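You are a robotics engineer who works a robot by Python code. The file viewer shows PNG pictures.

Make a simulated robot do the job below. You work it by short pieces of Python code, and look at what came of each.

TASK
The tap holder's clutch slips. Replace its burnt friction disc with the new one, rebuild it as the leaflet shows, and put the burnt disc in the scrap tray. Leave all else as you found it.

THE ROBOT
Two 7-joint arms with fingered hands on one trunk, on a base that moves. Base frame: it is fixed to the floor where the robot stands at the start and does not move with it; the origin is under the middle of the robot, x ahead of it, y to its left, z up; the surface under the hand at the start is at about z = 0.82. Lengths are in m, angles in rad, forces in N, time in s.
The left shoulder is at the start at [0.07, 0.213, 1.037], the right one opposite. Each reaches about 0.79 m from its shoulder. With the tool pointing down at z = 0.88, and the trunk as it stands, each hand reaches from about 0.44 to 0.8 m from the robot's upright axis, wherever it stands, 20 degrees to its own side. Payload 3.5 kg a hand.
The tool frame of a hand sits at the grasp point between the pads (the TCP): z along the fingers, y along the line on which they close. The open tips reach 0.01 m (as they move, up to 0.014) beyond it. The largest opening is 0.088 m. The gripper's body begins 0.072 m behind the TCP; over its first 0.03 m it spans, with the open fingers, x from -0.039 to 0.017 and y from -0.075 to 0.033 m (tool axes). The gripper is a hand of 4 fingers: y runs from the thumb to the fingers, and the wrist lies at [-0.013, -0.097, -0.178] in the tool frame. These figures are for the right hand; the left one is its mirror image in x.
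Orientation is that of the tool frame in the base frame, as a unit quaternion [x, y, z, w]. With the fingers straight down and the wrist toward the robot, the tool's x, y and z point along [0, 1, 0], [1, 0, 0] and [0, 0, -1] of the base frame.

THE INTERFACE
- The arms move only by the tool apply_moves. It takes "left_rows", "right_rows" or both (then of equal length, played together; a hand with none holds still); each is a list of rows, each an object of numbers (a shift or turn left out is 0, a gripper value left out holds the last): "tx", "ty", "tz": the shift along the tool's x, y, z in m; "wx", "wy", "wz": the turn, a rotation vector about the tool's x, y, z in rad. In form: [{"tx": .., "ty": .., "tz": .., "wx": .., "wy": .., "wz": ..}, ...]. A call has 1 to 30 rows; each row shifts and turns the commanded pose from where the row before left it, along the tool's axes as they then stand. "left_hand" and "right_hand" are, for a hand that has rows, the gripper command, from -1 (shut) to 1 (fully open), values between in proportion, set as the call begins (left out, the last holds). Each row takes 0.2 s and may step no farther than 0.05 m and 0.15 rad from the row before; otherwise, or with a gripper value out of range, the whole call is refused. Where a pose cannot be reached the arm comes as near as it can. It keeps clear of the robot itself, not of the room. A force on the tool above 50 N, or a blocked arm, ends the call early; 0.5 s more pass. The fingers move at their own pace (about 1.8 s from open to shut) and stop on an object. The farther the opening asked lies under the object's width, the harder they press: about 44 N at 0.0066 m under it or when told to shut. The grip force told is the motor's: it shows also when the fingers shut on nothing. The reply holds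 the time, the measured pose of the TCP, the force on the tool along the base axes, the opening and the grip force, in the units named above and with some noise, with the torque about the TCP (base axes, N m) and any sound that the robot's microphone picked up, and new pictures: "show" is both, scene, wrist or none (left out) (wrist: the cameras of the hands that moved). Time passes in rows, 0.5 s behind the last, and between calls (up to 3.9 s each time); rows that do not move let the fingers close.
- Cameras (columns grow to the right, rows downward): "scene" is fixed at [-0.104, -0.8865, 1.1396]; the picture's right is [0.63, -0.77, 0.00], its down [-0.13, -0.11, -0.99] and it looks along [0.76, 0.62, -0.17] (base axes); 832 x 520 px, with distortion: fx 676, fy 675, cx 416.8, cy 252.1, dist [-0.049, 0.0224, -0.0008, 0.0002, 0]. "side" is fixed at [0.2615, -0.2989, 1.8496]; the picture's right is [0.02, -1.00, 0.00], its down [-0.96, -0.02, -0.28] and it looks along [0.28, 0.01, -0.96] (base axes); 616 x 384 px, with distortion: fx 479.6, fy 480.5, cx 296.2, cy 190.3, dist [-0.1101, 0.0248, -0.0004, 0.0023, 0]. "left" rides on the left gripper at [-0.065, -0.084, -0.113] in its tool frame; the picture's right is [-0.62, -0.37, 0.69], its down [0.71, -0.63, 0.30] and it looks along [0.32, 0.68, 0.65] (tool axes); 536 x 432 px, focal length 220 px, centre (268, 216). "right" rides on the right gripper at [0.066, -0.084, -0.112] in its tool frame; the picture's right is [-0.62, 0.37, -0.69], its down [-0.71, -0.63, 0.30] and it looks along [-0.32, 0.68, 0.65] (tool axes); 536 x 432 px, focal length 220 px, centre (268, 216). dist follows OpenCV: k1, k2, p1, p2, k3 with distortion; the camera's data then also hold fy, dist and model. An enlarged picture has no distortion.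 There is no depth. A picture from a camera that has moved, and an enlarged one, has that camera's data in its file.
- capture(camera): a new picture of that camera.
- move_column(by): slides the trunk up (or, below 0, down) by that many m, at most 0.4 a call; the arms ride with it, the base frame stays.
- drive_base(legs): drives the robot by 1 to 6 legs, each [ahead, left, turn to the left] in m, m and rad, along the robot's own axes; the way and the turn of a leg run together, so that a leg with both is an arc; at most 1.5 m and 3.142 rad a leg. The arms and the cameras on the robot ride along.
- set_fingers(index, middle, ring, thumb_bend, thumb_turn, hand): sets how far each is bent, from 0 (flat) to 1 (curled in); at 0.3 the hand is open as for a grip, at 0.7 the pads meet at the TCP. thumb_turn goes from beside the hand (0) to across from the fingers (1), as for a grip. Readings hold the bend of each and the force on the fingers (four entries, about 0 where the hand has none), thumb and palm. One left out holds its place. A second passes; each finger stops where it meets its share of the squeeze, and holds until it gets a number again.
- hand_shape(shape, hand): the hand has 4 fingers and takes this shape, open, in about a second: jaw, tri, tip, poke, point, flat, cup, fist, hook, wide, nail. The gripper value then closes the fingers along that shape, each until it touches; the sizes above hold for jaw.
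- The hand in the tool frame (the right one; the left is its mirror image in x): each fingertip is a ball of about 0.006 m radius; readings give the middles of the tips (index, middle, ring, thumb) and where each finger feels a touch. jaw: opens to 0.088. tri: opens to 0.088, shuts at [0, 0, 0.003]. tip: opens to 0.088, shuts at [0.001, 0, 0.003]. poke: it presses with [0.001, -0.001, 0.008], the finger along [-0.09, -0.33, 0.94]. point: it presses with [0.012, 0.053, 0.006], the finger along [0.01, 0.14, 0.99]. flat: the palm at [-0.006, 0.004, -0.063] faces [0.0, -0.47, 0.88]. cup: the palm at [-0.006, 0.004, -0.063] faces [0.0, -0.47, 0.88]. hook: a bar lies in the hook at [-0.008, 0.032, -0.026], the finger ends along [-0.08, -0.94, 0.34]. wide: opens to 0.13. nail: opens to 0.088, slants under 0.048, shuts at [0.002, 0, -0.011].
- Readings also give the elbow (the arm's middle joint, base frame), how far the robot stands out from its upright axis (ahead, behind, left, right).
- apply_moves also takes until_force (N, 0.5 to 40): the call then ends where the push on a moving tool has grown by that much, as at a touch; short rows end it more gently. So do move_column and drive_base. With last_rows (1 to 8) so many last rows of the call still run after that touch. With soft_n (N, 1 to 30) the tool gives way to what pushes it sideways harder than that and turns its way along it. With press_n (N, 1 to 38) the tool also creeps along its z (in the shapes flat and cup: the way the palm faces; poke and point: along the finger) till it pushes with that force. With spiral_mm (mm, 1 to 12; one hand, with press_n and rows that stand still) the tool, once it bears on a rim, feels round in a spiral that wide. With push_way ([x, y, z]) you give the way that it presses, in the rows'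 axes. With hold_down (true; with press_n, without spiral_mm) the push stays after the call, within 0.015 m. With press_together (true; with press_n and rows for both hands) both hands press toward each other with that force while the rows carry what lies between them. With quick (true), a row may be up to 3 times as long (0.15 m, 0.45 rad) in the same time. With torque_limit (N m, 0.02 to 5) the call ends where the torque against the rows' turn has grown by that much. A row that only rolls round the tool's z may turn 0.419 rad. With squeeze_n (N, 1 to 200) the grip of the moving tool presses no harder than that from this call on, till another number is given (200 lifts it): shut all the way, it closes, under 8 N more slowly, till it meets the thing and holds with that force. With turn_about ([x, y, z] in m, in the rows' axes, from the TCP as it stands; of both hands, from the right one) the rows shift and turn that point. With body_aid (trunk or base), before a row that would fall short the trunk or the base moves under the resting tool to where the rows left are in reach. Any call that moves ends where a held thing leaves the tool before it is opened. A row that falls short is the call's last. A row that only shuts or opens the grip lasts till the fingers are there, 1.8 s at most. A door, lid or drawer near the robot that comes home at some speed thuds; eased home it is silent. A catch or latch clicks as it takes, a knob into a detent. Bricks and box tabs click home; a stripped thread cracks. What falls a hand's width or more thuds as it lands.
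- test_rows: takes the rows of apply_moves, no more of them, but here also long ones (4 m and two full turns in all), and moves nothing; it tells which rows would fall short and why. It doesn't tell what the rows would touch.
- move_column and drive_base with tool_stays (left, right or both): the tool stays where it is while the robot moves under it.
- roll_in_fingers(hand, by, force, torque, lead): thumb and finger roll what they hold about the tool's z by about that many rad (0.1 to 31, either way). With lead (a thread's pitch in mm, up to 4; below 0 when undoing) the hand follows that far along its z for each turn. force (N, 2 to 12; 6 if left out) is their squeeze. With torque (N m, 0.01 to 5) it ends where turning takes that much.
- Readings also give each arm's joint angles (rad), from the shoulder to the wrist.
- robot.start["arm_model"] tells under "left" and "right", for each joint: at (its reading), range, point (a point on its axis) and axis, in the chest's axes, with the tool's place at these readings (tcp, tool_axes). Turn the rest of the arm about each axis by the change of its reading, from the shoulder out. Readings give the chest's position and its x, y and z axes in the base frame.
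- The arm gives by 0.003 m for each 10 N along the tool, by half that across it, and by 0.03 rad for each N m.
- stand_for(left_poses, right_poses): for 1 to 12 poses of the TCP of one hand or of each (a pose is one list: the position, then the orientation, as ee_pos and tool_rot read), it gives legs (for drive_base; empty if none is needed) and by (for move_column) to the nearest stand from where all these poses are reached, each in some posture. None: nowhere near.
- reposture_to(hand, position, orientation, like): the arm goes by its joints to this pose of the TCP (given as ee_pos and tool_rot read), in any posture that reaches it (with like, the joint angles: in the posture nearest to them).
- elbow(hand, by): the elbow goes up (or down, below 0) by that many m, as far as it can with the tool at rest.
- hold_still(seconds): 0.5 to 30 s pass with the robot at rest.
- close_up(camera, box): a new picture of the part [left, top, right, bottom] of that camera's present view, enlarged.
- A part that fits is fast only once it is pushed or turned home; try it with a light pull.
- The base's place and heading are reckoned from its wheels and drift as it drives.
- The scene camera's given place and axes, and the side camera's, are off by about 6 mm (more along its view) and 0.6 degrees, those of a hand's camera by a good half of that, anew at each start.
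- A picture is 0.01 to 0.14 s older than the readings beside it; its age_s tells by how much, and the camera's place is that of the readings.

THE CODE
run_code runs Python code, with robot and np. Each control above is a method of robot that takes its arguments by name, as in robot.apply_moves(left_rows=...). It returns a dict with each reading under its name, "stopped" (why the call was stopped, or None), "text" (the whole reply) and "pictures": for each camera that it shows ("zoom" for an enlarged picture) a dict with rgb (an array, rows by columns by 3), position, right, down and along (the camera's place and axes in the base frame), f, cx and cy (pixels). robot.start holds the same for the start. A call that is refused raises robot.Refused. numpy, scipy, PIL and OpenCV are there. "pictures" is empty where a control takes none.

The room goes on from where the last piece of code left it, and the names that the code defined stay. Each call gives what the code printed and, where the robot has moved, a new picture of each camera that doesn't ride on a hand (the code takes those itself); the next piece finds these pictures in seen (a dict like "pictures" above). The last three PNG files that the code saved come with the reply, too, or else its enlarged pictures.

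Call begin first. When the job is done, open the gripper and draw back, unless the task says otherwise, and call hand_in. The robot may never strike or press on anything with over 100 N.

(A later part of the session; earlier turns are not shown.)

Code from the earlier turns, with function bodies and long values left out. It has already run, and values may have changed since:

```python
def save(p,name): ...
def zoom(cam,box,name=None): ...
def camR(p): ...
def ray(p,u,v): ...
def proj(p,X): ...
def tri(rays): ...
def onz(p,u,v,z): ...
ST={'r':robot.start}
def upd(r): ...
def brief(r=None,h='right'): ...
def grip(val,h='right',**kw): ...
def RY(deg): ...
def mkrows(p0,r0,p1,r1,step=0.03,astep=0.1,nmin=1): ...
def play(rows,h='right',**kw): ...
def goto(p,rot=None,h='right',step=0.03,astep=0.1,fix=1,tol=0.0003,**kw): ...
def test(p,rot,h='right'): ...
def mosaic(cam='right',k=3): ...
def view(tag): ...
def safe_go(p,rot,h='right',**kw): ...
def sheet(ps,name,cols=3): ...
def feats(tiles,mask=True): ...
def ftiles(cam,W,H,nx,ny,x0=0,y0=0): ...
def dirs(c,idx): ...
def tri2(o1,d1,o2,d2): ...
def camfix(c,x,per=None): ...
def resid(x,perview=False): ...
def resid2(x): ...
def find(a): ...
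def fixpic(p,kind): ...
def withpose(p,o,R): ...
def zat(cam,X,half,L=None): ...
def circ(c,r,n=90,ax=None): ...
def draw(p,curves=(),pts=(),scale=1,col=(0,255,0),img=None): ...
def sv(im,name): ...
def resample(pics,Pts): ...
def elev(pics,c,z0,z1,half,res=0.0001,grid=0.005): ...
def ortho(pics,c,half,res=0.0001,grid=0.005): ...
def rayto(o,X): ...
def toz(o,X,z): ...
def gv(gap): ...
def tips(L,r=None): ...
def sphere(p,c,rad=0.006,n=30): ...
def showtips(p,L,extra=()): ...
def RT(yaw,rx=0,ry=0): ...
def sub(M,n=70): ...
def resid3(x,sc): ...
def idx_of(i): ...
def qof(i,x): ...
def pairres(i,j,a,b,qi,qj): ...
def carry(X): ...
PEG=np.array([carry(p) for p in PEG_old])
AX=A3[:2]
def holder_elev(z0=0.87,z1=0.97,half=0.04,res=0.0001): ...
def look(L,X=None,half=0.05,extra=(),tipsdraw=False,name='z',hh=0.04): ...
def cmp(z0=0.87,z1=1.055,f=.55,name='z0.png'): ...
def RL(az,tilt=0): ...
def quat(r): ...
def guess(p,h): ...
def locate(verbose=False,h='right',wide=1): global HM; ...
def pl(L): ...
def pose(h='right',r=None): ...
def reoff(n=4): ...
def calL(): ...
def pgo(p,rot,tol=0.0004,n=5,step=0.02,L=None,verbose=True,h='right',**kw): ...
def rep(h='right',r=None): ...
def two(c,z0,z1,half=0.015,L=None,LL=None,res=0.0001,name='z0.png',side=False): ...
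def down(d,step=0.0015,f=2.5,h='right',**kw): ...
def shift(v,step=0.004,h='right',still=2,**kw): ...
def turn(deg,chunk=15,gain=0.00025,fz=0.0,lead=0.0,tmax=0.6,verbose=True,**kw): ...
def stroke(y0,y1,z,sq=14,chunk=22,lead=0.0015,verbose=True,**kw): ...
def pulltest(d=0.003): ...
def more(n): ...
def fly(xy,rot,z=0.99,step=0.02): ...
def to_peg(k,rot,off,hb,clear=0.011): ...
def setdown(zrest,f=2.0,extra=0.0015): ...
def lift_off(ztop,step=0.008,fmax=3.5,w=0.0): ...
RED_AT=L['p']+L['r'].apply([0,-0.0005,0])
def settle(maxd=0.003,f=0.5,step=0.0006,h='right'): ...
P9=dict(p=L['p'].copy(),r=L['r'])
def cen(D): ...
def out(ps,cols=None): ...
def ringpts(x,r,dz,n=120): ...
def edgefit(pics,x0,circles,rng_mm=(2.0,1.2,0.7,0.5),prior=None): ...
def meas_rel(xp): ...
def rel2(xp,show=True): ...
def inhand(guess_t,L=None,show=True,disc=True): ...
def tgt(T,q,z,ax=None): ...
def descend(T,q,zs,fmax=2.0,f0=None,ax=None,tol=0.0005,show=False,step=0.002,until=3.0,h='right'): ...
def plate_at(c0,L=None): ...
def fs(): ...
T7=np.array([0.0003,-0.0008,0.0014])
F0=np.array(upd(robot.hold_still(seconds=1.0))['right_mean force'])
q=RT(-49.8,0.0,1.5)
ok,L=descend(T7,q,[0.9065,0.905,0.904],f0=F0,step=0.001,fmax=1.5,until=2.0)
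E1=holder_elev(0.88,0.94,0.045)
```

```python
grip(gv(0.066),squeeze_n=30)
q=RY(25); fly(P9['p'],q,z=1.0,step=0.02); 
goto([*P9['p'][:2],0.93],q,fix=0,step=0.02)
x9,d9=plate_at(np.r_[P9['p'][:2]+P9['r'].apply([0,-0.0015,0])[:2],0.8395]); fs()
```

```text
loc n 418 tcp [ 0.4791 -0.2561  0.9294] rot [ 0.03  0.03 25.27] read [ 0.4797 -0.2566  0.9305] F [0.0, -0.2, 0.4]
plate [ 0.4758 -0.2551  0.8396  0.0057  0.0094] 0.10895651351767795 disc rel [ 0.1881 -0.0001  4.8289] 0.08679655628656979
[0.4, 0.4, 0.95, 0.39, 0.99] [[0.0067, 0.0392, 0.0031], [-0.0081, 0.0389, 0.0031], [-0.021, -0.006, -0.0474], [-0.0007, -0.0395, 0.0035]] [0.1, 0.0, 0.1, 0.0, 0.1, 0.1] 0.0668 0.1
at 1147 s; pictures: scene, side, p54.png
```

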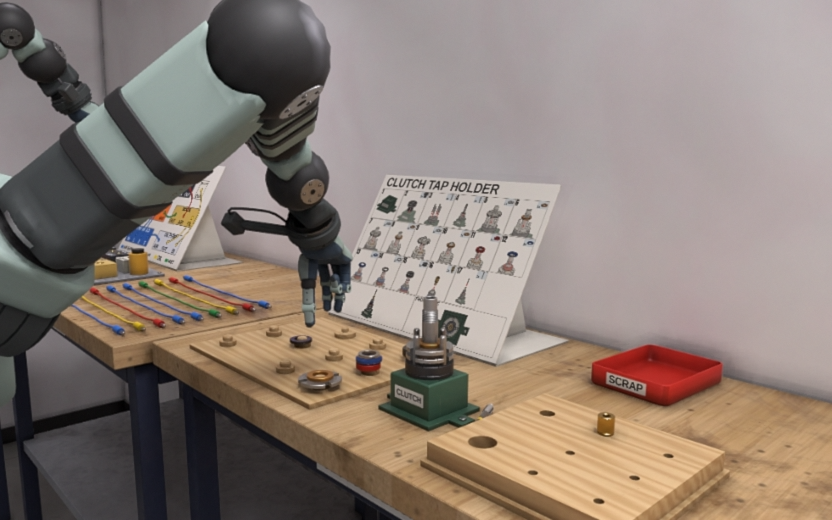

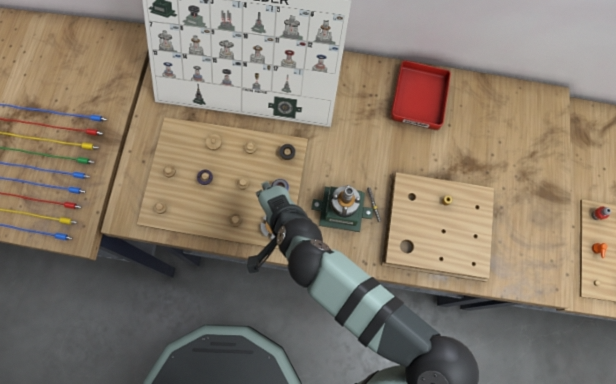

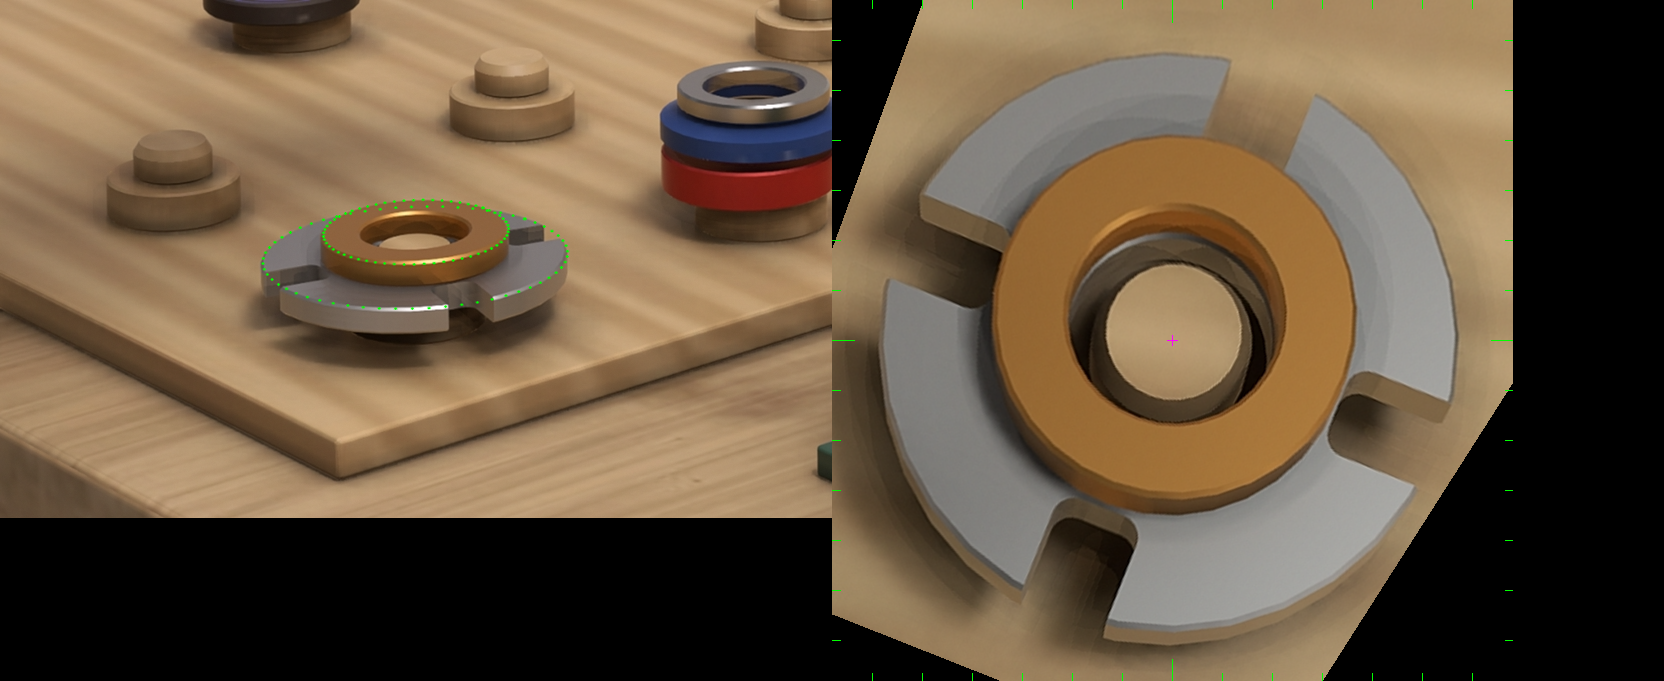

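```python
q=RY(23.6); t=np.r_[x9[:2],0]-q.apply([0,-0.0013,0])
goto([*t[:2],0.87],q,fix=0,step=0.02)
L=pgo([*t[:2],0.853],q,tol=0.0005,step=0.01)
L=pgo([*t[:2],0.8410],q,tol=0.0005,step=0.003,L=L,until_force=3); rep(); fs()
grip(-1,squeeze_n=10); upd(robot.hold_still(seconds=0.8)); rep(); fs()
ff=ST['r']['right_finger forces']
if min(ff[0],ff[1])>2.5:
    shift([0,0,0.010],step=0.002); rep()
    shift([0,0,0.06],step=0.008); rep()
    T9,Td9,x,ph=inhand([0,-0.0013,0.0015])
```

```text
loc n 103 tcp [ 0.4766 -0.2547  0.8527] rot [-0.05 -0.01 23.68] read [ 0.4769 -0.2549  0.8518] F [-0.1, 0.4, -0.5]
  loc n 80 tcp [ 0.4771 -0.2545  0.8411] rot [ 0.07  0.01 23.68] read [ 0.4786 -0.2548  0.8414] F [0.6, 0.4, -0.6]
  r stop=None pos=[ 0.4786 -0.2548  0.8414] F=[0.6, 0.4, -0.6] T=[0.0, 0.01, -0.01] gap=0.0668 gf=0.1 ff=[0.1, 0.0, 0.0, 0.0, 0.1, 0.0]
     touch None ["right joints allow a turn about the tool's z of: [4.363, -3.142]"]
[0.4, 0.4, 0.95, 0.39, 0.99] [[0.0067, 0.0392, 0.0031], [-0.0081, 0.0389, 0.0031], [-0.021, -0.006, -0.0474], [-0.0007, -0.0395, 0.0035]] [0.1, 0.0, 0.0, 0.0, 0.1, 0.0] 0.0668 0.1
  r stop=None pos=[ 0.4785 -0.2548  0.8412] F=[0.1, 0.35, -0.07] T=[-0.01, 0.01, -0.03] gap=0.0506 gf=9.9 ff=[5.4, 4.8, 0.0, 0.0, 9.8, 0.0]
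     touch [[0.0072, 0.0265, 0.0032], [-0.0077, 0.0256, 0.0028], None, [0.0, -0.0306, 0.0028]] []
[0.48, 0.48, 1.0, 0.46, 1.0] [[0.006, 0.0298, 0.0032], [-0.0077, 0.0299, 0.0039], [-0.0207, -0.0041, -0.0559], [0.0002, -0.0335, 0.0035]] [5.4, 4.8, 0.0, 0.0, 9.8, 0.0] 0.0506 9.9
  r stop=None pos=[ 0.4771 -0.2551  0.8517] F=[-0.06, -0.16, -0.63] T=[-0.02, -0.01, -0.01] gap=0.0506 gf=10.0 ff=[5.4, 4.6, 0.0, 0.1, 10.0, 0.0]
     touch [[0.0074, 0.0269, 0.0031], [-0.0066, 0.0256, 0.0029], None, [-0.0002, -0.0307, 0.0031]] ["right joints allow a turn about the tool's z of: [4.363, -3.142]"]
  r stop=None pos=[ 0.4782 -0.2551  0.9112] F=[-0.05, 0.17, -0.99] T=[-0.05, 0.02, -0.01] gap=0.0506 gf=9.8 ff=[5.5, 4.4, 0.1, 0.0, 9.8, 0.0]
     touch [[0.0068, 0.0268, 0.0035], [-0.0071, 0.0261, 0.0029], None, [0.0013, -0.0304, 0.0034]] ["right joints allow a turn about the tool's z of: [2.443, -3.316]"]
  loc n 314 tcp [ 0.478  -0.2555  0.9118] rot [ 0.11  0.04 23.69] read [ 0.4782 -0.2551  0.9112] F [-0.05, 0.17, -0.99]
plate [ 0.4761 -0.2544  0.9108  0.0055  0.0041] e 0.1 tool [ 1.7138 -1.2736  1.0582] disc tool [ 1.4952 -1.4602 -3.9038] tilt deg [0.3157 0.2375]
at 1158 s; pictures: scene, side, p55.png
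```

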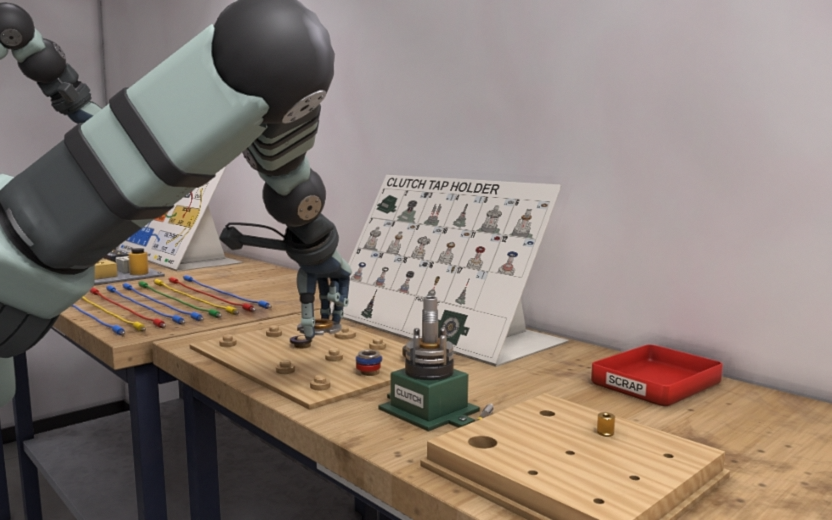

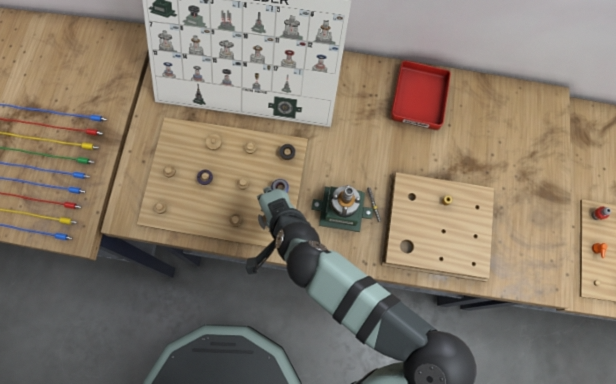

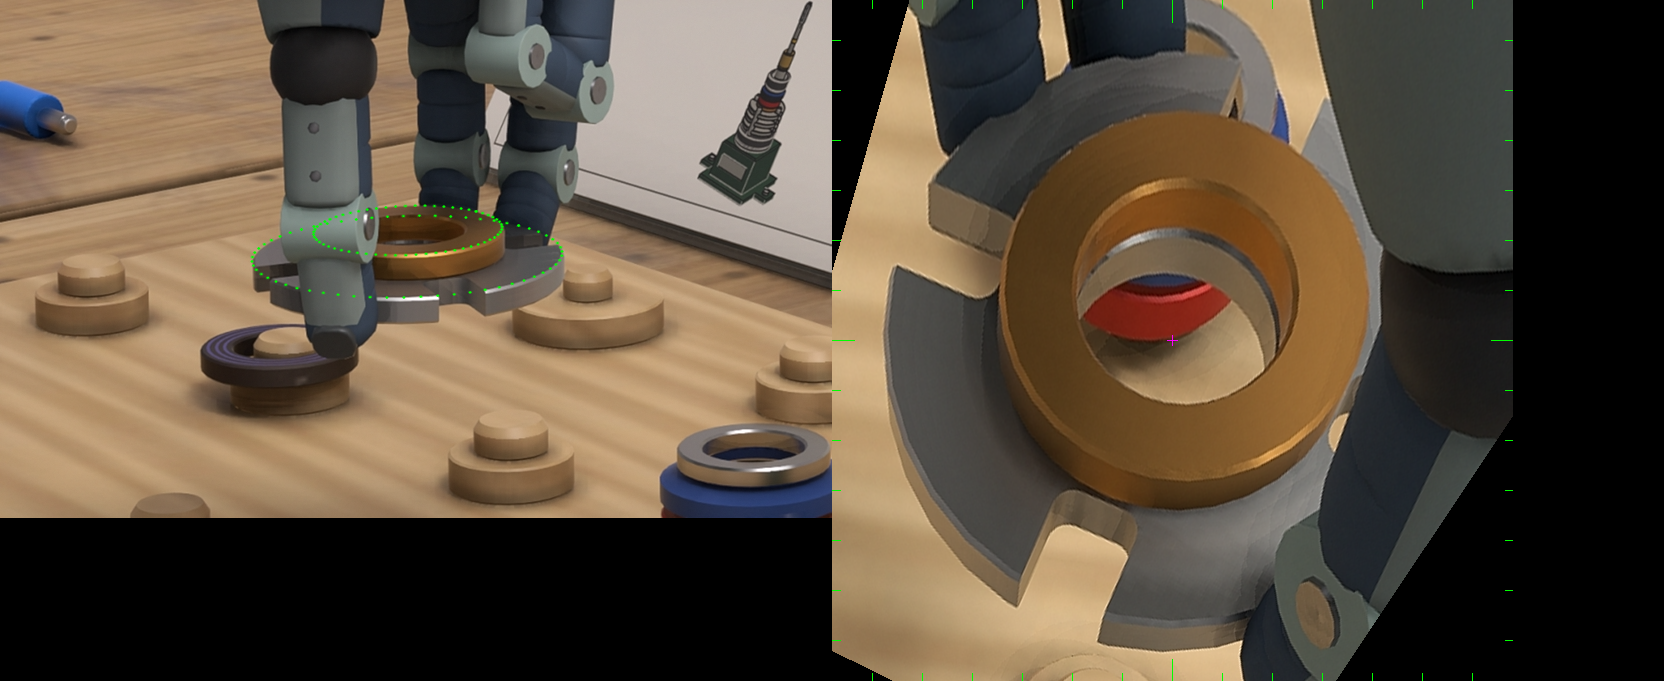

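```python
q=RT(-49.7,0,-0.2)
goto([0.478,-0.2555,1.0],fix=0,step=0.012)
safe_go(tgt(T9,q,0.995),q,fix=0,step=0.012,astep=0.07); rep()
L=pgo(tgt(T9,q,0.974),q,tol=0.0004,step=0.006)
T9b,Td9b,x,ph=inhand(T9,L)
```

```text
r stop=None pos=[ 0.5194 -0.4057  0.9959] F=[1.4, -0.1, -1.6] T=[-0.01, 0.02, 0.0] gap=0.0505 gf=9.9 ff=[5.5, 4.5, 0.0, 0.0, 9.8, 0.1]
     touch [[0.0075, 0.0271, 0.0033], [-0.0071, 0.0256, 0.0042], None, [0.0003, -0.0295, 0.0037]] ["right joints allow a turn about the tool's z of: [1.745, -3.316]"]
  loc n 616 tcp [ 0.5201 -0.4056  0.9755] rot [ -0.01  -0.13 -49.67] read [ 0.519  -0.4061  0.9764] F [-0.8, -0.3, -1.8]
plate [ 0.52   -0.403   0.9753  0.0224 -0.0217] e 0.13 tool [ 1.6189 -2.1245  0.2376] disc tool [ 2.0801 -2.177  -4.7855] tilt deg [ 1.2863 -1.2408]
at 1168 s; pictures: scene, side, p56.png
```

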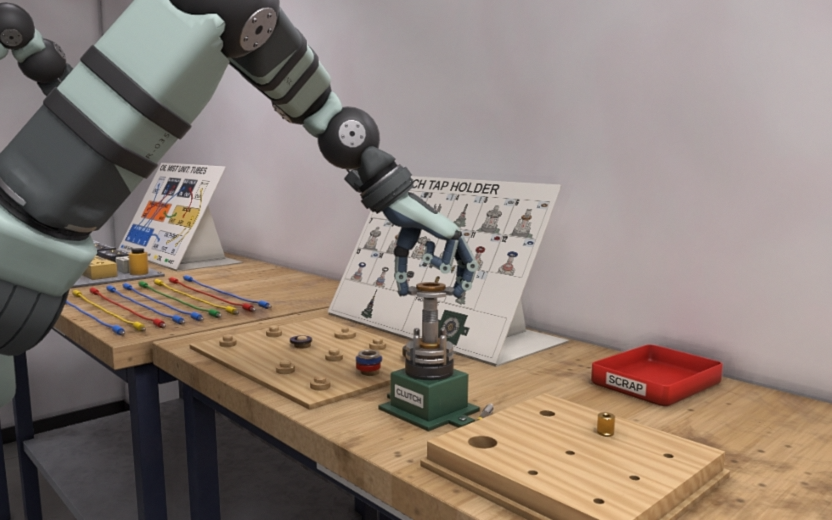

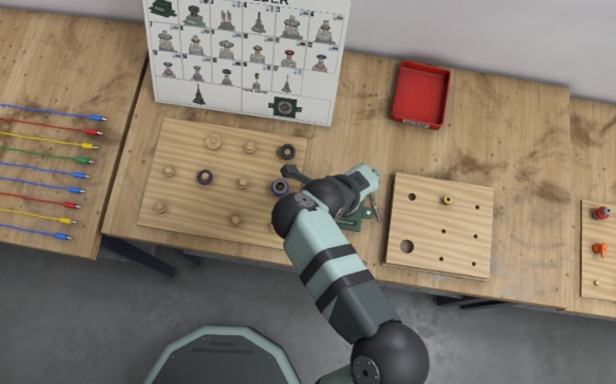

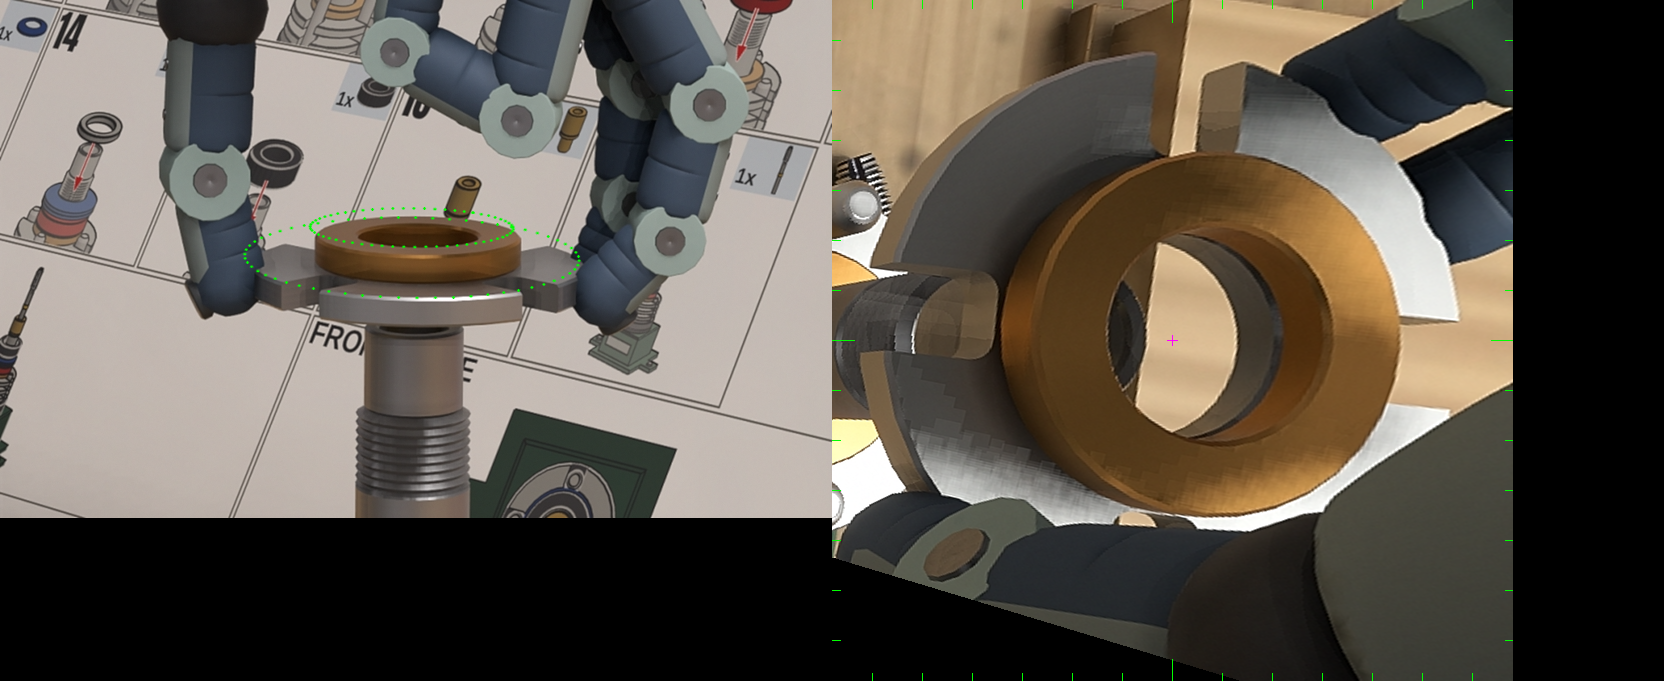

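```python
T9=np.array([0.0012,-0.0009,0.0014]); q=RT(-50.2,0,0.8)
F0=np.array(upd(robot.hold_still(seconds=1.5))['right_mean force']); print(F0)
ok,L=descend(T9,q,[0.970,0.965,0.961,0.957,0.955,0.9525,0.950,0.9475,0.945,0.942,0.938,0.933,0.928],f0=F0,step=0.0015)
out([holder_elev(0.90,0.96,0.045),zat('right',[*AX,0.925],0.04,L)])
```

```text
[-0.04  0.2  -1.12]
  z 0.9700 off [-0.2816 -0.7192] yaw -50.2 n 586 dF [-0.05 -0.19  0.27] ff [4.9, 4.7, 0.0, 0.1, 9.5, 0.0] []
  z 0.9643 off [-0.8024 -0.5611] yaw -50.2 n 584 dF [ 0.14 -0.35  0.19] ff [5.1, 4.2, 0.0, 0.1, 9.1, 0.1] []
  z 0.9620 off [-0.279   0.8482] yaw -50.2 n 582 dF [-0.08  0.23 -0.11] ff [5.0, 4.9, 0.0, 0.1, 9.6, 0.0] []
  z 0.9565 off [ 0.1084 -0.5665] yaw -50.2 n 552 dF [ 0.02 -0.18  0.18] ff [5.1, 4.5, 0.0, 0.1, 9.3, 0.0] []
  z 0.9556 off [-0.86    0.7011] yaw -50.2 n 601 dF [-0.23 -0.04 -0.02] ff [5.1, 4.5, 0.0, 0.0, 9.3, 0.0] []
  z 0.9518 off [-0.1647  0.3993] yaw -50.2 n 488 dF [ 0.12 -0.03  0.01] ff [5.3, 3.9, 0.0, 0.0, 9.0, 0.1] []
  z 0.9501 off [ 0.6143 -0.0977] yaw -50.2 n 572 dF [ 0.05 -0.17  0.43] ff [5.3, 4.2, 0.0, 0.0, 9.6, 0.0] []
  z 0.9470 off [ 1.0113 -0.1303] yaw -50.2 n 573 dF [-0.65  0.5   0.19] ff [5.2, 4.6, 0.1, 0.0, 10.2, 0.0] []
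  z 0.9449 off [ 0.1669 -1.0022] yaw -50.2 n 555 dF [ 0.27 -0.23  0.19] ff [5.2, 4.3, 0.0, 0.0, 9.7, 0.0] []
  z 0.9418 off [-0.4221  0.1564] yaw -50.2 n 556 dF [ 0.25 -0.42  0.04] ff [5.3, 4.5, 0.0, 0.1, 9.5, 0.1] []
  z 0.9383 off [-0.6352  0.074 ] yaw -50.2 n 494 dF [ 0.24 -0.68  0.6 ] ff [5.2, 4.6, 0.0, 0.0, 9.2, 0.1] []
  z 0.9332 off [ 0.1258 -0.0699] yaw -50.2 n 485 dF [-0.12 -0.63  0.3 ] ff [5.2, 4.5, 0.1, 0.0, 9.5, 0.1] []
  z 0.9278 off [-0.0781  0.0927] yaw -50.2 n 481 dF [ 0.32 -0.9   0.8 ] ff [5.3, 4.6, 0.0, 0.0, 9.2, 0.0] []
at 1194 s; pictures: scene, side, p57.png
```

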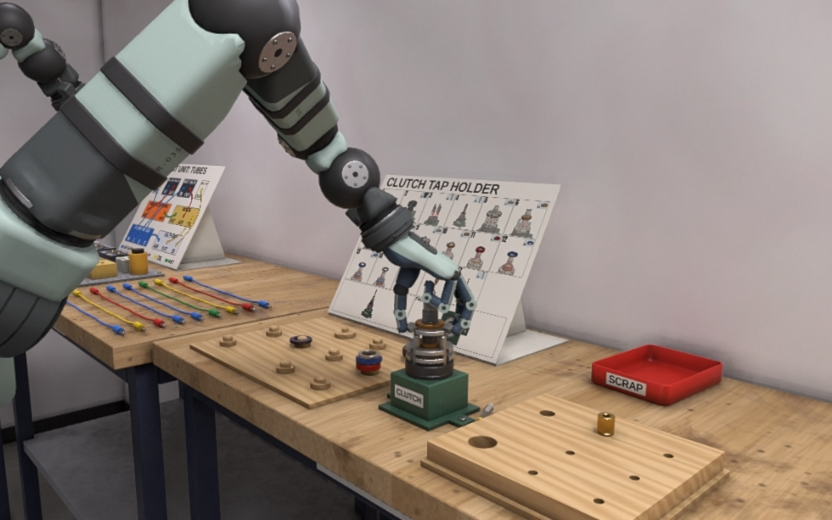

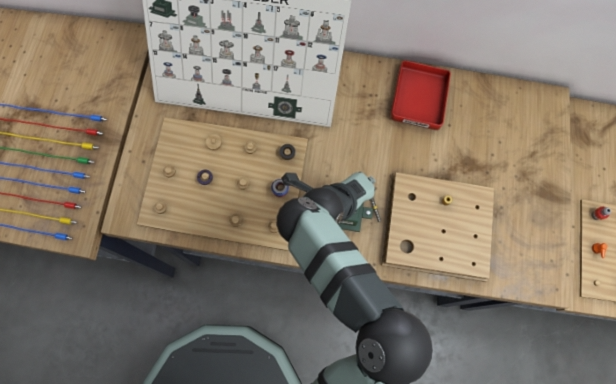

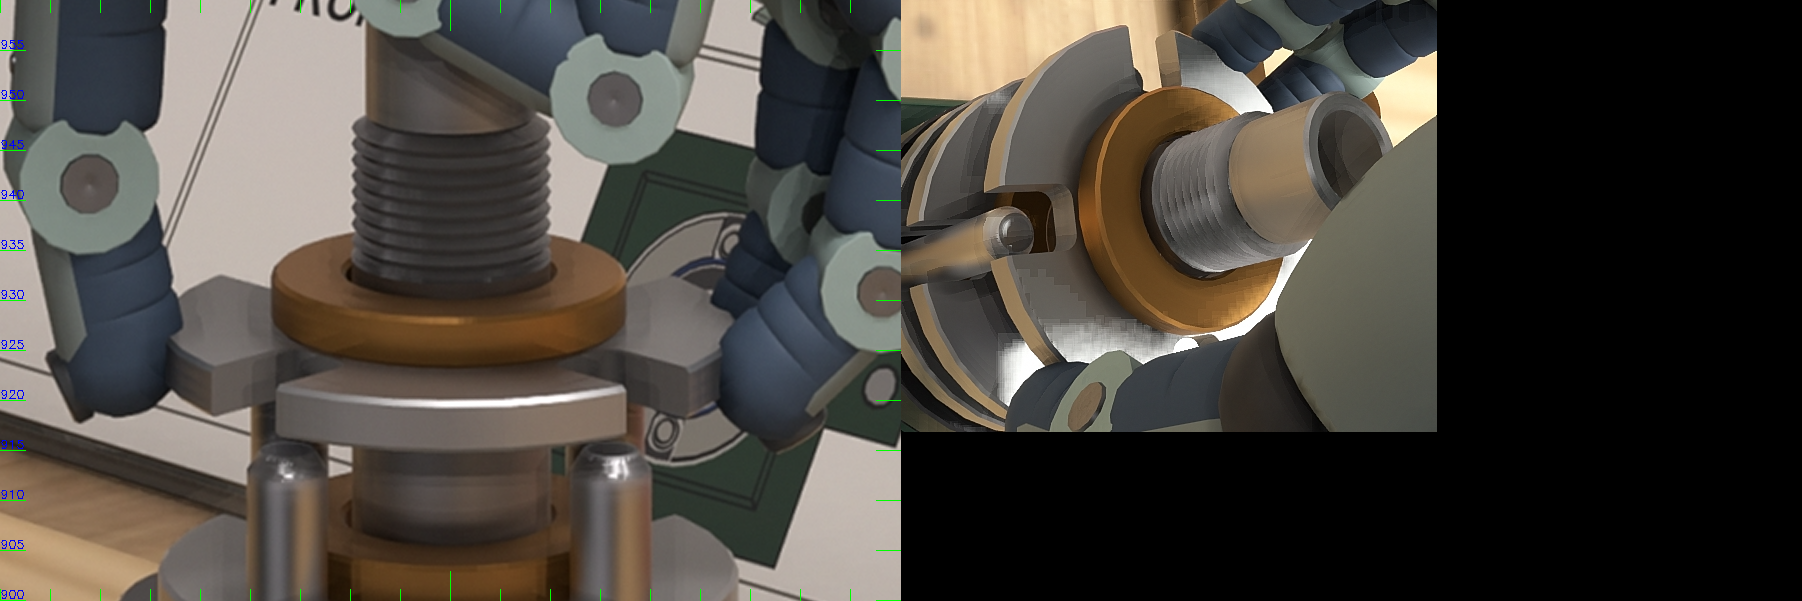

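```python
T9=np.array([0.0012,-0.0012,0.0014]); q=RT(-50.6,0,0.8)
ok,L=descend(T9,q,[0.926,0.924,0.922,0.920,0.9175,0.9155,0.914],f0=F0,step=0.0015)
E1=holder_elev(0.89,0.95,0.045)
c=L['p']+L['r'].apply(T9)
if c[2]<0.9165:
    grip(gv(0.068)); upd(robot.hold_still(seconds=0.6)); rep(); fs()
    shift([0,0,0.006],step=0.002); rep()
    ok=lift_off(0.99,step=0.03)
out([E1,holder_elev(0.89,0.95,0.045)])
```

```text
z 0.9267 off [-0.1059  0.0661] yaw -50.2 n 555 dF [-0.45 -0.4   0.4 ] ff [5.1, 3.9, 0.1, 0.1, 9.0, 0.0] []
  z 0.9234 off [0.3601 0.5811] yaw -50.7 n 375 dF [-0.89 -0.64  0.24] ff [5.2, 4.3, 0.1, 0.1, 9.6, 0.0] []
  z 0.9215 off [-0.7509  0.3611] yaw -50.7 n 520 dF [ 0.3  -0.19  0.32] ff [5.2, 4.7, 0.1, 0.0, 9.7, 0.1] []
  z 0.9207 off [ 0.3478 -0.4144] yaw -50.7 n 480 dF [-0.62  0.79 -0.14] ff [5.0, 4.3, 0.0, 0.0, 10.1, 0.0] []
  z 0.9182 off [-0.4522 -0.3013] yaw -50.7 n 514 dF [-0.11  0.01 -0.06] ff [5.2, 4.7, 0.0, 0.2, 9.6, 0.0] []
  z 0.9153 off [0.5631 1.0949] yaw -50.7 n 491 dF [-0.83 -1.65  0.18] ff [5.2, 5.0, 0.0, 0.1, 9.7, 0.0] []
  z 0.9143 off [-0.3522  0.822 ] yaw -50.7 n 515 dF [-0.19 -0.71  0.3 ] ff [5.2, 4.5, 0.0, 0.0, 9.2, 0.0] []
  r stop=None pos=[ 0.5191 -0.4049  0.9155] F=[-0.17, -0.24, -0.34] T=[-0.01, 0.0, 0.01] gap=0.068 gf=0.0 ff=[0.0, 0.1, 0.0, 0.1, 0.0, 0.0]
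     touch None []
[0.39, 0.39, 0.95, 0.39, 0.99] [[0.0078, 0.0399, 0.0034], [-0.0077, 0.0413, 0.0029], [-0.0218, -0.0058, -0.0472], [0.0003, -0.0412, 0.0027]] [0.0, 0.1, 0.0, 0.1, 0.0, 0.0] 0.068 0.0
  r stop=None pos=[ 0.5198 -0.4043  0.9218] F=[-0.17, -0.14, 0.05] T=[0.02, -0.01, -0.03] gap=0.068 gf=0.1 ff=[0.1, 0.0, 0.0, 0.0, 0.0, 0.0]
     touch None ["right joints allow a turn about the tool's z of: [3.665, -4.712]"]
  z 0.9509 [ 0.52   -0.4054] [-0.39, 0.16, 0.11] [0.1, 0.1, 0.0, 0.0, 0.0, 0.0] 0.068
  z 0.9824 [ 0.5188 -0.4056] [0.33, 0.1, -0.18] [0.0, 0.0, 0.0, 0.0, 0.0, 0.0] 0.068
  z 0.9889 [ 0.5189 -0.4055] [0.02, 0.03, -0.04] [0.0, 0.1, 0.0, 0.1, 0.1, 0.0] 0.068
  z 0.9899 [ 0.5187 -0.4063] [0.06, 0.16, 0.18] [0.0, 0.1, 0.1, 0.1, 0.0, 0.1] 0.068
at 1219 s; pictures: scene, side, p58.png
```

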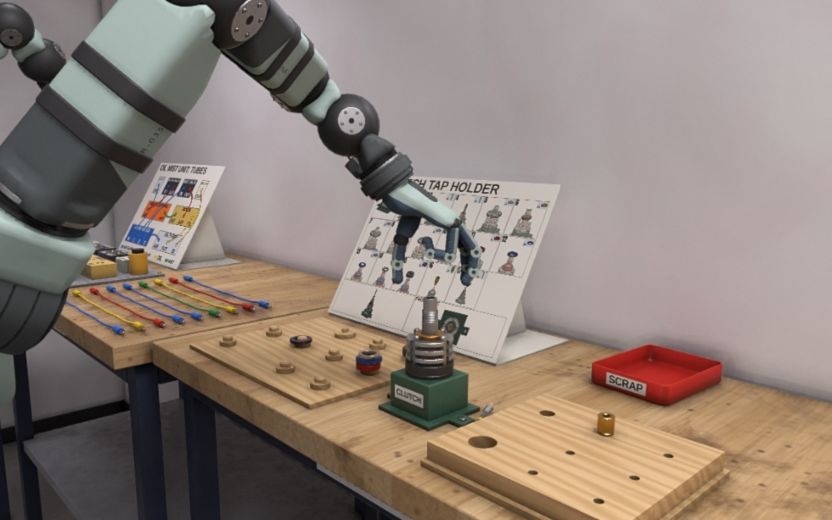

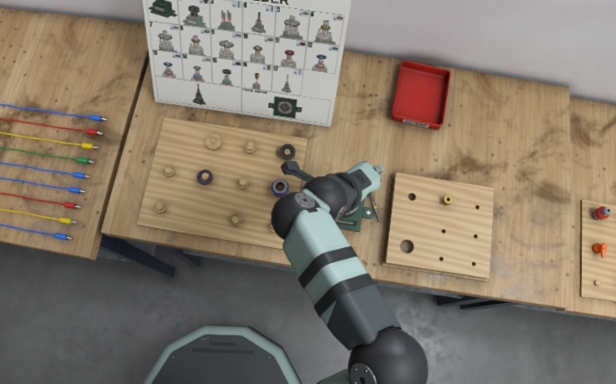

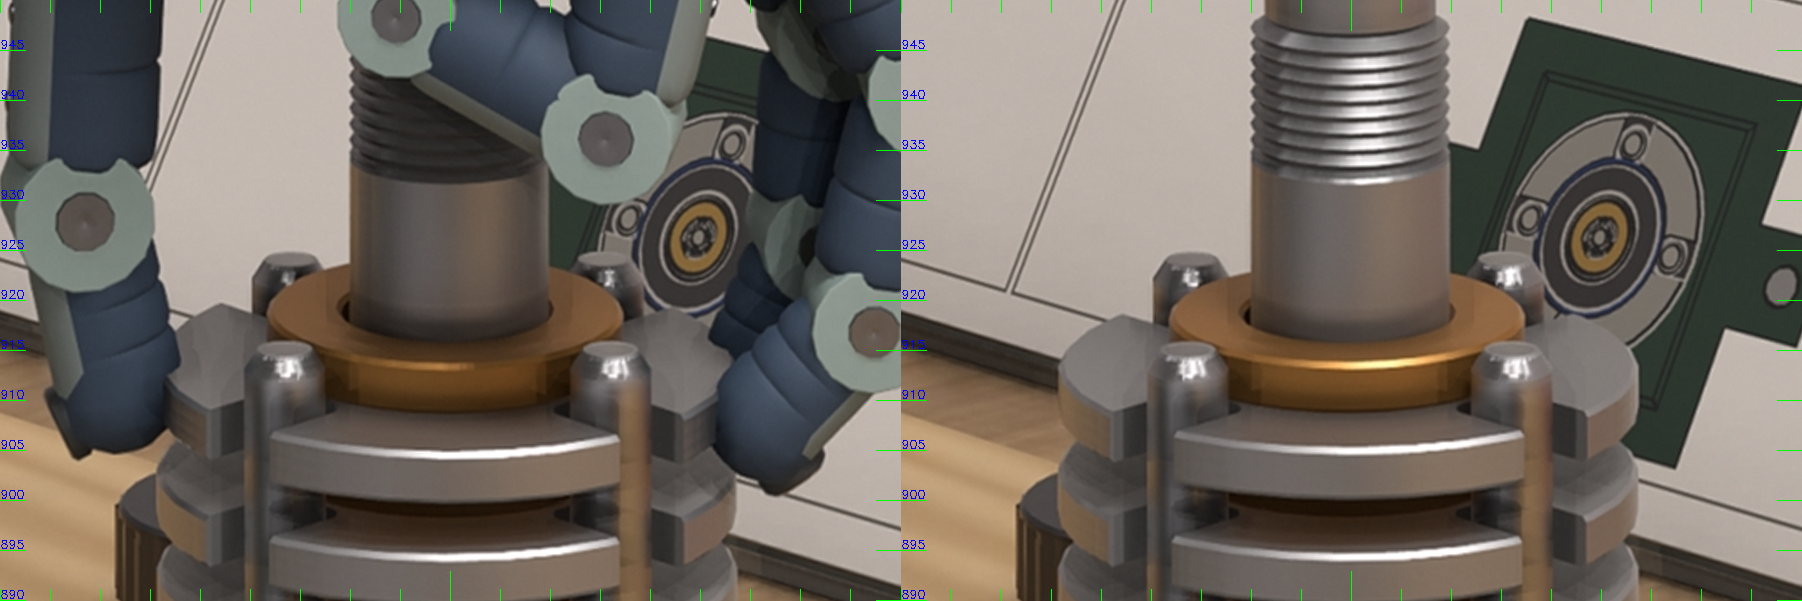

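```python
print(RED_AT, PEG[6])
grip(gv(0.048),squeeze_n=30)
q=RY(0); fly(PEG[6],q,z=1.0,step=0.02); 
goto([*PEG[6][:2],0.91],q,fix=0,step=0.02)
L=locate(True); c=np.r_[PEG[6][:2],0.846]
ph,ps=zat('right',c,0.032,L),zat('scene',c,0.04)
out([elev([ps],c,0.825,0.865,0.028),elev([ph],c,0.82,0.875,0.028),ortho([ph],[*c[:2],0.8545],0.028)]); fs()
```

```text
[ 0.5598 -0.2663  0.8429] [ 0.5597 -0.2666  0.8345]
  loc n 307 tcp [ 0.5585 -0.2687  0.9068] rot [ 0.41  0.02 -0.01] read [ 0.5582 -0.2679  0.9073] F [-0.7, -0.5, -0.2]
[0.49, 0.49, 0.95, 0.5, 1.0] [[0.0068, 0.0296, 0.0024], [-0.0082, 0.0295, 0.0039], [-0.021, -0.0068, -0.0456], [0.0001, -0.0312, 0.002]] [0.0, 0.0, 0.0, 0.1, 0.0, 0.0] 0.0462 0.0
at 1225 s; pictures: scene, side, p59.png
```

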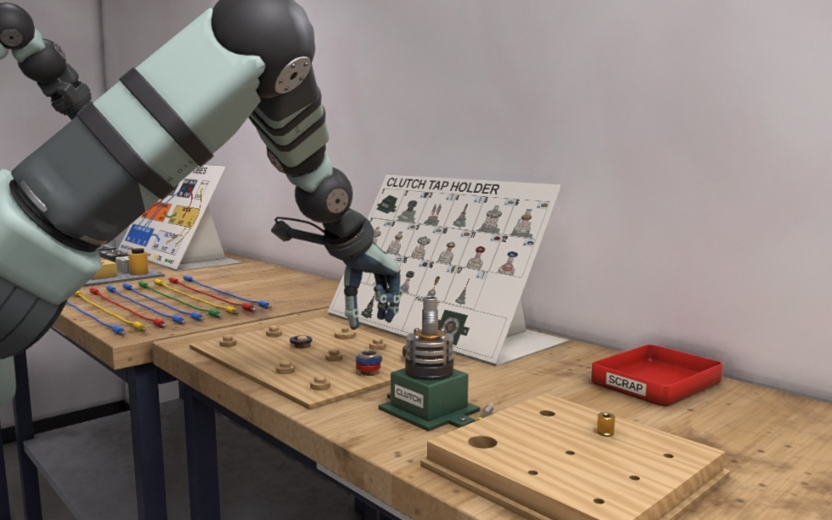

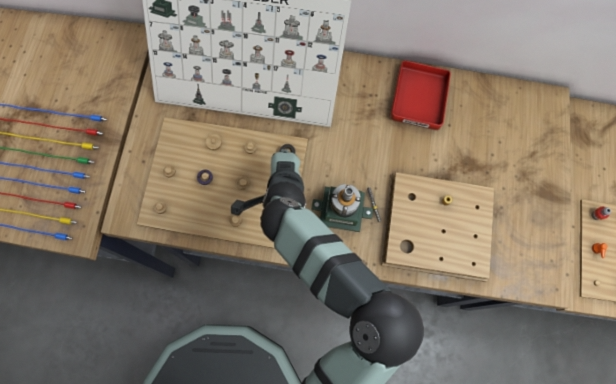

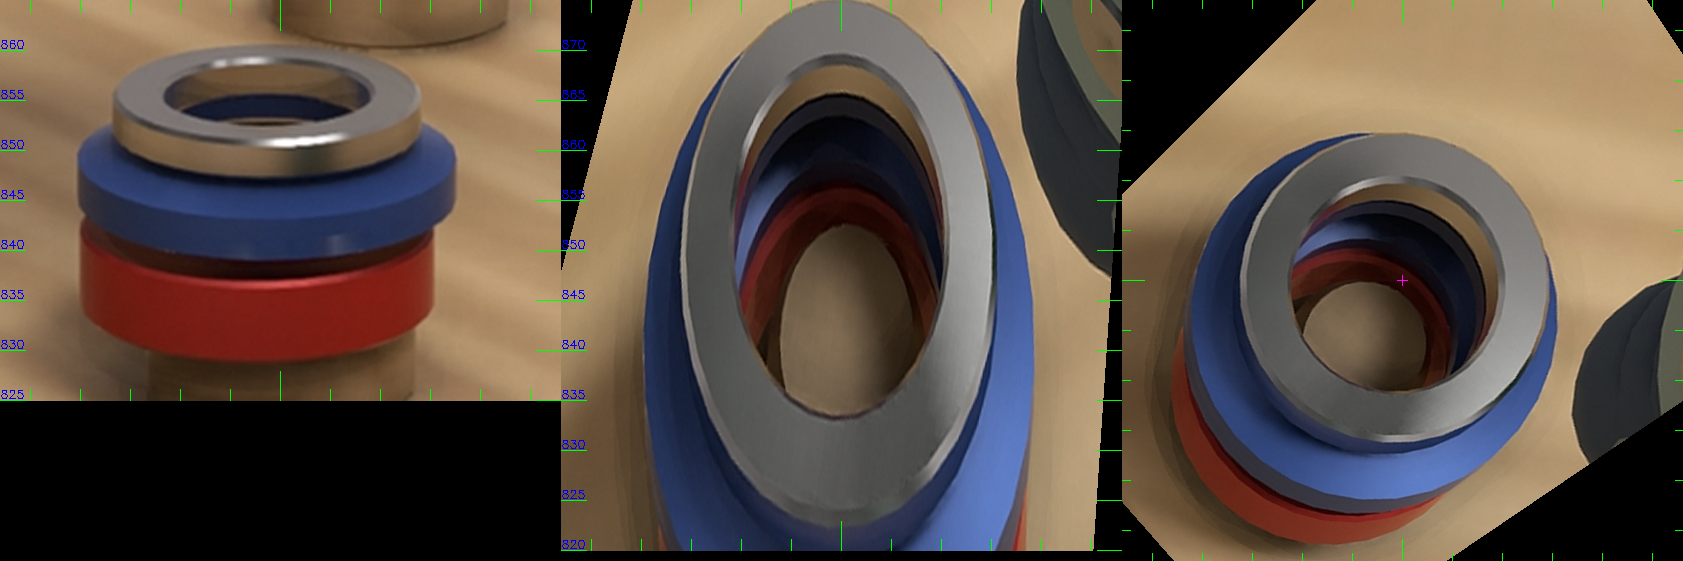

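```python
CR=np.array([0.5579,-0.2654,0.8345]); q=RY(0); t=CR-q.apply(cen(0.0356))
grip(gv(0.050)); 
goto([*t[:2],0.88],q,fix=0,step=0.02)
L=pgo([*t[:2],0.868],q,tol=0.0005,step=0.01)
L=pgo([*t[:2],0.8418],q,tol=0.0005,step=0.003,L=L,until_force=3); rep(); fs()
grip(-1,squeeze_n=7.5); upd(robot.hold_still(seconds=1.0)); rep(); fs()
L=locate(True)
out([elev([zat('scene',c,0.05)],CR,0.825,0.875,0.035),zat('right',c,0.04,L)])
```

```text
loc n 171 tcp [ 0.5584 -0.265   0.8671] rot [-0.03 -0.15  0.03] read [ 0.5591 -0.265   0.8677] F [0.6, -0.2, -0.4]
  loc n 88 tcp [ 0.558  -0.2651  0.842 ] rot [-0.14 -0.03 -0.04] read [ 0.5567 -0.2644  0.843 ] F [-0.2, 0.4, -0.4]
  r stop=None pos=[ 0.5567 -0.2644  0.843 ] F=[-0.2, 0.4, -0.4] T=[0.0, -0.01, 0.02] gap=0.0486 gf=0.1 ff=[0.0, 0.0, 0.1, 0.0, 0.0, 0.1]
     touch None ["right joints allow a turn about the tool's z of: [1.92, -4.189]"]
[0.48, 0.47, 0.95, 0.49, 1.0] [[0.0075, 0.03, 0.0032], [-0.0073, 0.0303, 0.0043], [-0.021, -0.0068, -0.0456], [0.0001, -0.0312, 0.002]] [0.0, 0.0, 0.1, 0.0, 0.0, 0.1] 0.0486 0.1
  r stop=None pos=[ 0.557  -0.2647  0.843 ] F=[0.68, -0.34, 0.1] T=[0.02, -0.02, 0.0] gap=0.0273 gf=7.8 ff=[3.5, 3.9, 0.0, 0.0, 6.8, 0.0]
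     touch [[0.0069, 0.016, 0.0032], [-0.0061, 0.0146, 0.0034], None, [0.0016, -0.0171, 0.0022]] []
[0.58, 0.58, 1.0, 0.56, 1.0] [[0.0076, 0.019, 0.0039], [-0.0077, 0.019, 0.0048], [-0.0208, -0.0048, -0.0547], [-0.0002, -0.0226, 0.0025]] [3.5, 3.9, 0.0, 0.0, 6.8, 0.0] 0.0273 7.8
  loc n 83 tcp [ 0.5583 -0.2653  0.8421] rot [-0.16 -0.02 -0.07] read [ 0.557  -0.2647  0.843 ] F [0.68, -0.34, 0.1]
at 1236 s; pictures: scene, side, p60.png
```

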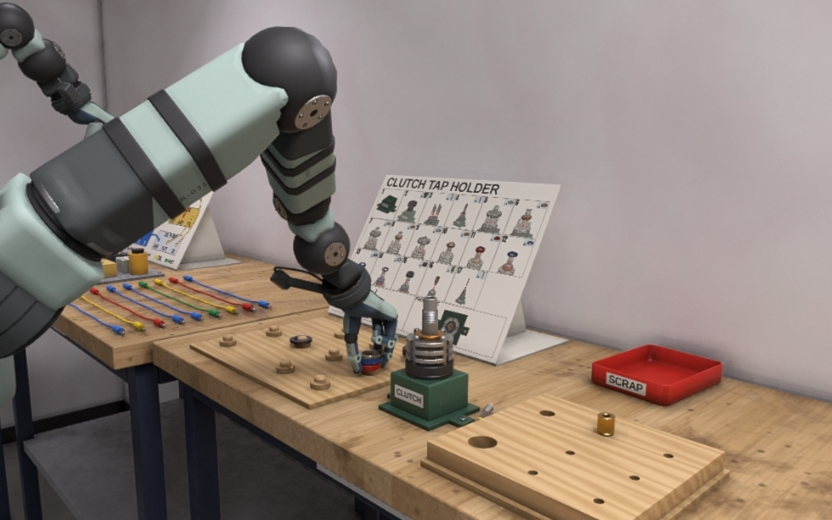

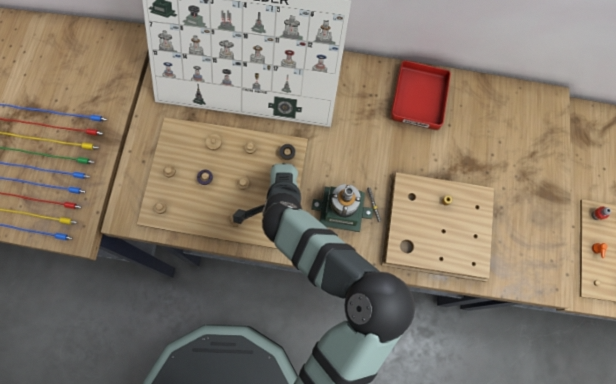

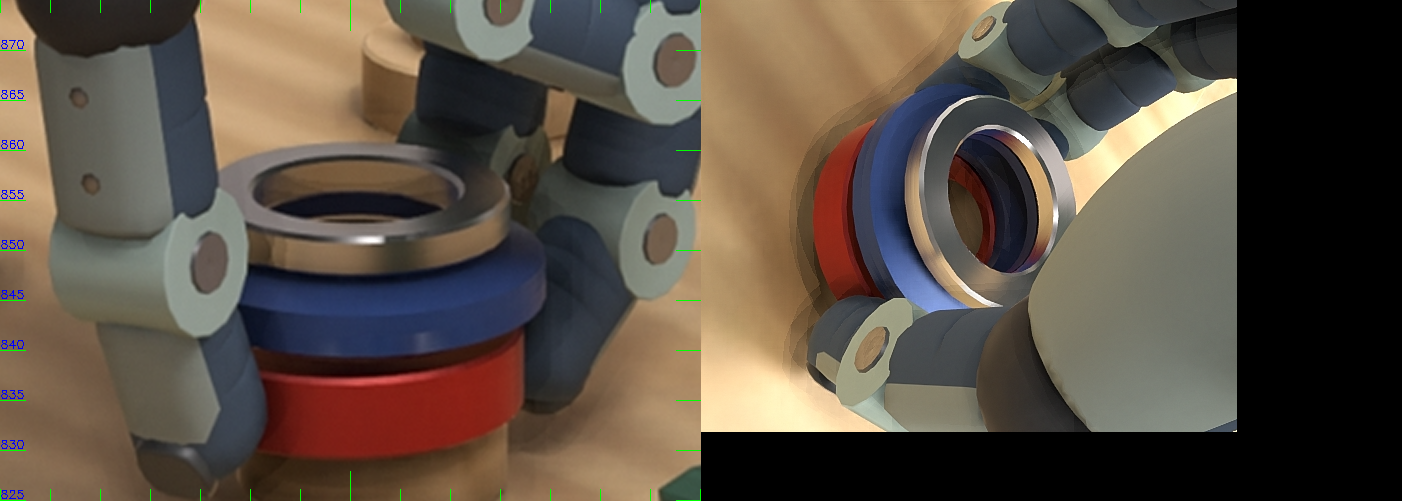

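```python
shift([0,0,0.012],step=0.002); rep()
shift([0,0,0.02],step=0.005); 
E0=elev([zat('scene',c+[0,0,0.032],0.05)],CR,0.855,0.905,0.035)
goto([0.5583,-0.2653,1.0],fix=0,step=0.010); rep()
TR=np.array([-0.0003,-0.0009,0.0076])   # centre of the red ring's underside
q=RY(-51)
safe_go(tgt(TR,q,0.99),q,fix=0,step=0.010,astep=0.06); rep()
L=pgo(tgt(TR,q,0.968),q,tol=0.0004,step=0.005)
X=np.r_[AX,0.975]; ph=zat('right',X,0.034,L)
out([E0,holder_elev(0.945,0.995,0.035),elev([ph],AX,0.94,1.0,0.03)])
```

```text
r stop=None pos=[ 0.5579 -0.2655  0.8551] F=[-0.5, -0.06, -0.21] T=[0.01, 0.03, -0.02] gap=0.0275 gf=8.0 ff=[3.3, 3.6, 0.1, 0.0, 6.8, 0.0]
     touch [[0.0067, 0.0153, 0.0031], [-0.0063, 0.0152, 0.0046], None, [0.0014, -0.0181, 0.0019]] ["right joints allow a turn about the tool's z of: [1.745, -4.189]"]
  r stop=None pos=[ 0.559  -0.265   0.9993] F=[0.0, -0.1, -0.4] T=[0.02, 0.01, 0.01] gap=0.0275 gf=7.6 ff=[3.4, 3.6, 0.0, 0.1, 6.8, 0.1]
     touch [[0.0065, 0.0146, 0.003], [-0.006, 0.0149, 0.0037], None, [0.0019, -0.0185, 0.0018]] ["right joints allow a turn about the tool's z of: [1.396, -2.443]"]
  r stop=None pos=[ 0.5236 -0.4059  0.9992] F=[0.1, -0.7, -1.3] T=[-0.02, 0.02, -0.02] gap=0.0272 gf=7.1 ff=[3.6, 3.1, 0.1, 0.0, 6.5, 0.0]
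     touch [[0.0081, 0.0158, 0.0031], [-0.0052, 0.0151, 0.0046], None, [0.0015, -0.0181, 0.002]] ["right joints allow a turn about the tool's z of: [1.047, -3.316]"]
  loc n 635 tcp [ 0.5217 -0.4032  0.9757] rot [  0.     0.02 -51.14] read [ 0.5214 -0.4039  0.9755] F [0.4, -1.1, -1.0]
at 1248 s; pictures: scene, side, p61.png
```

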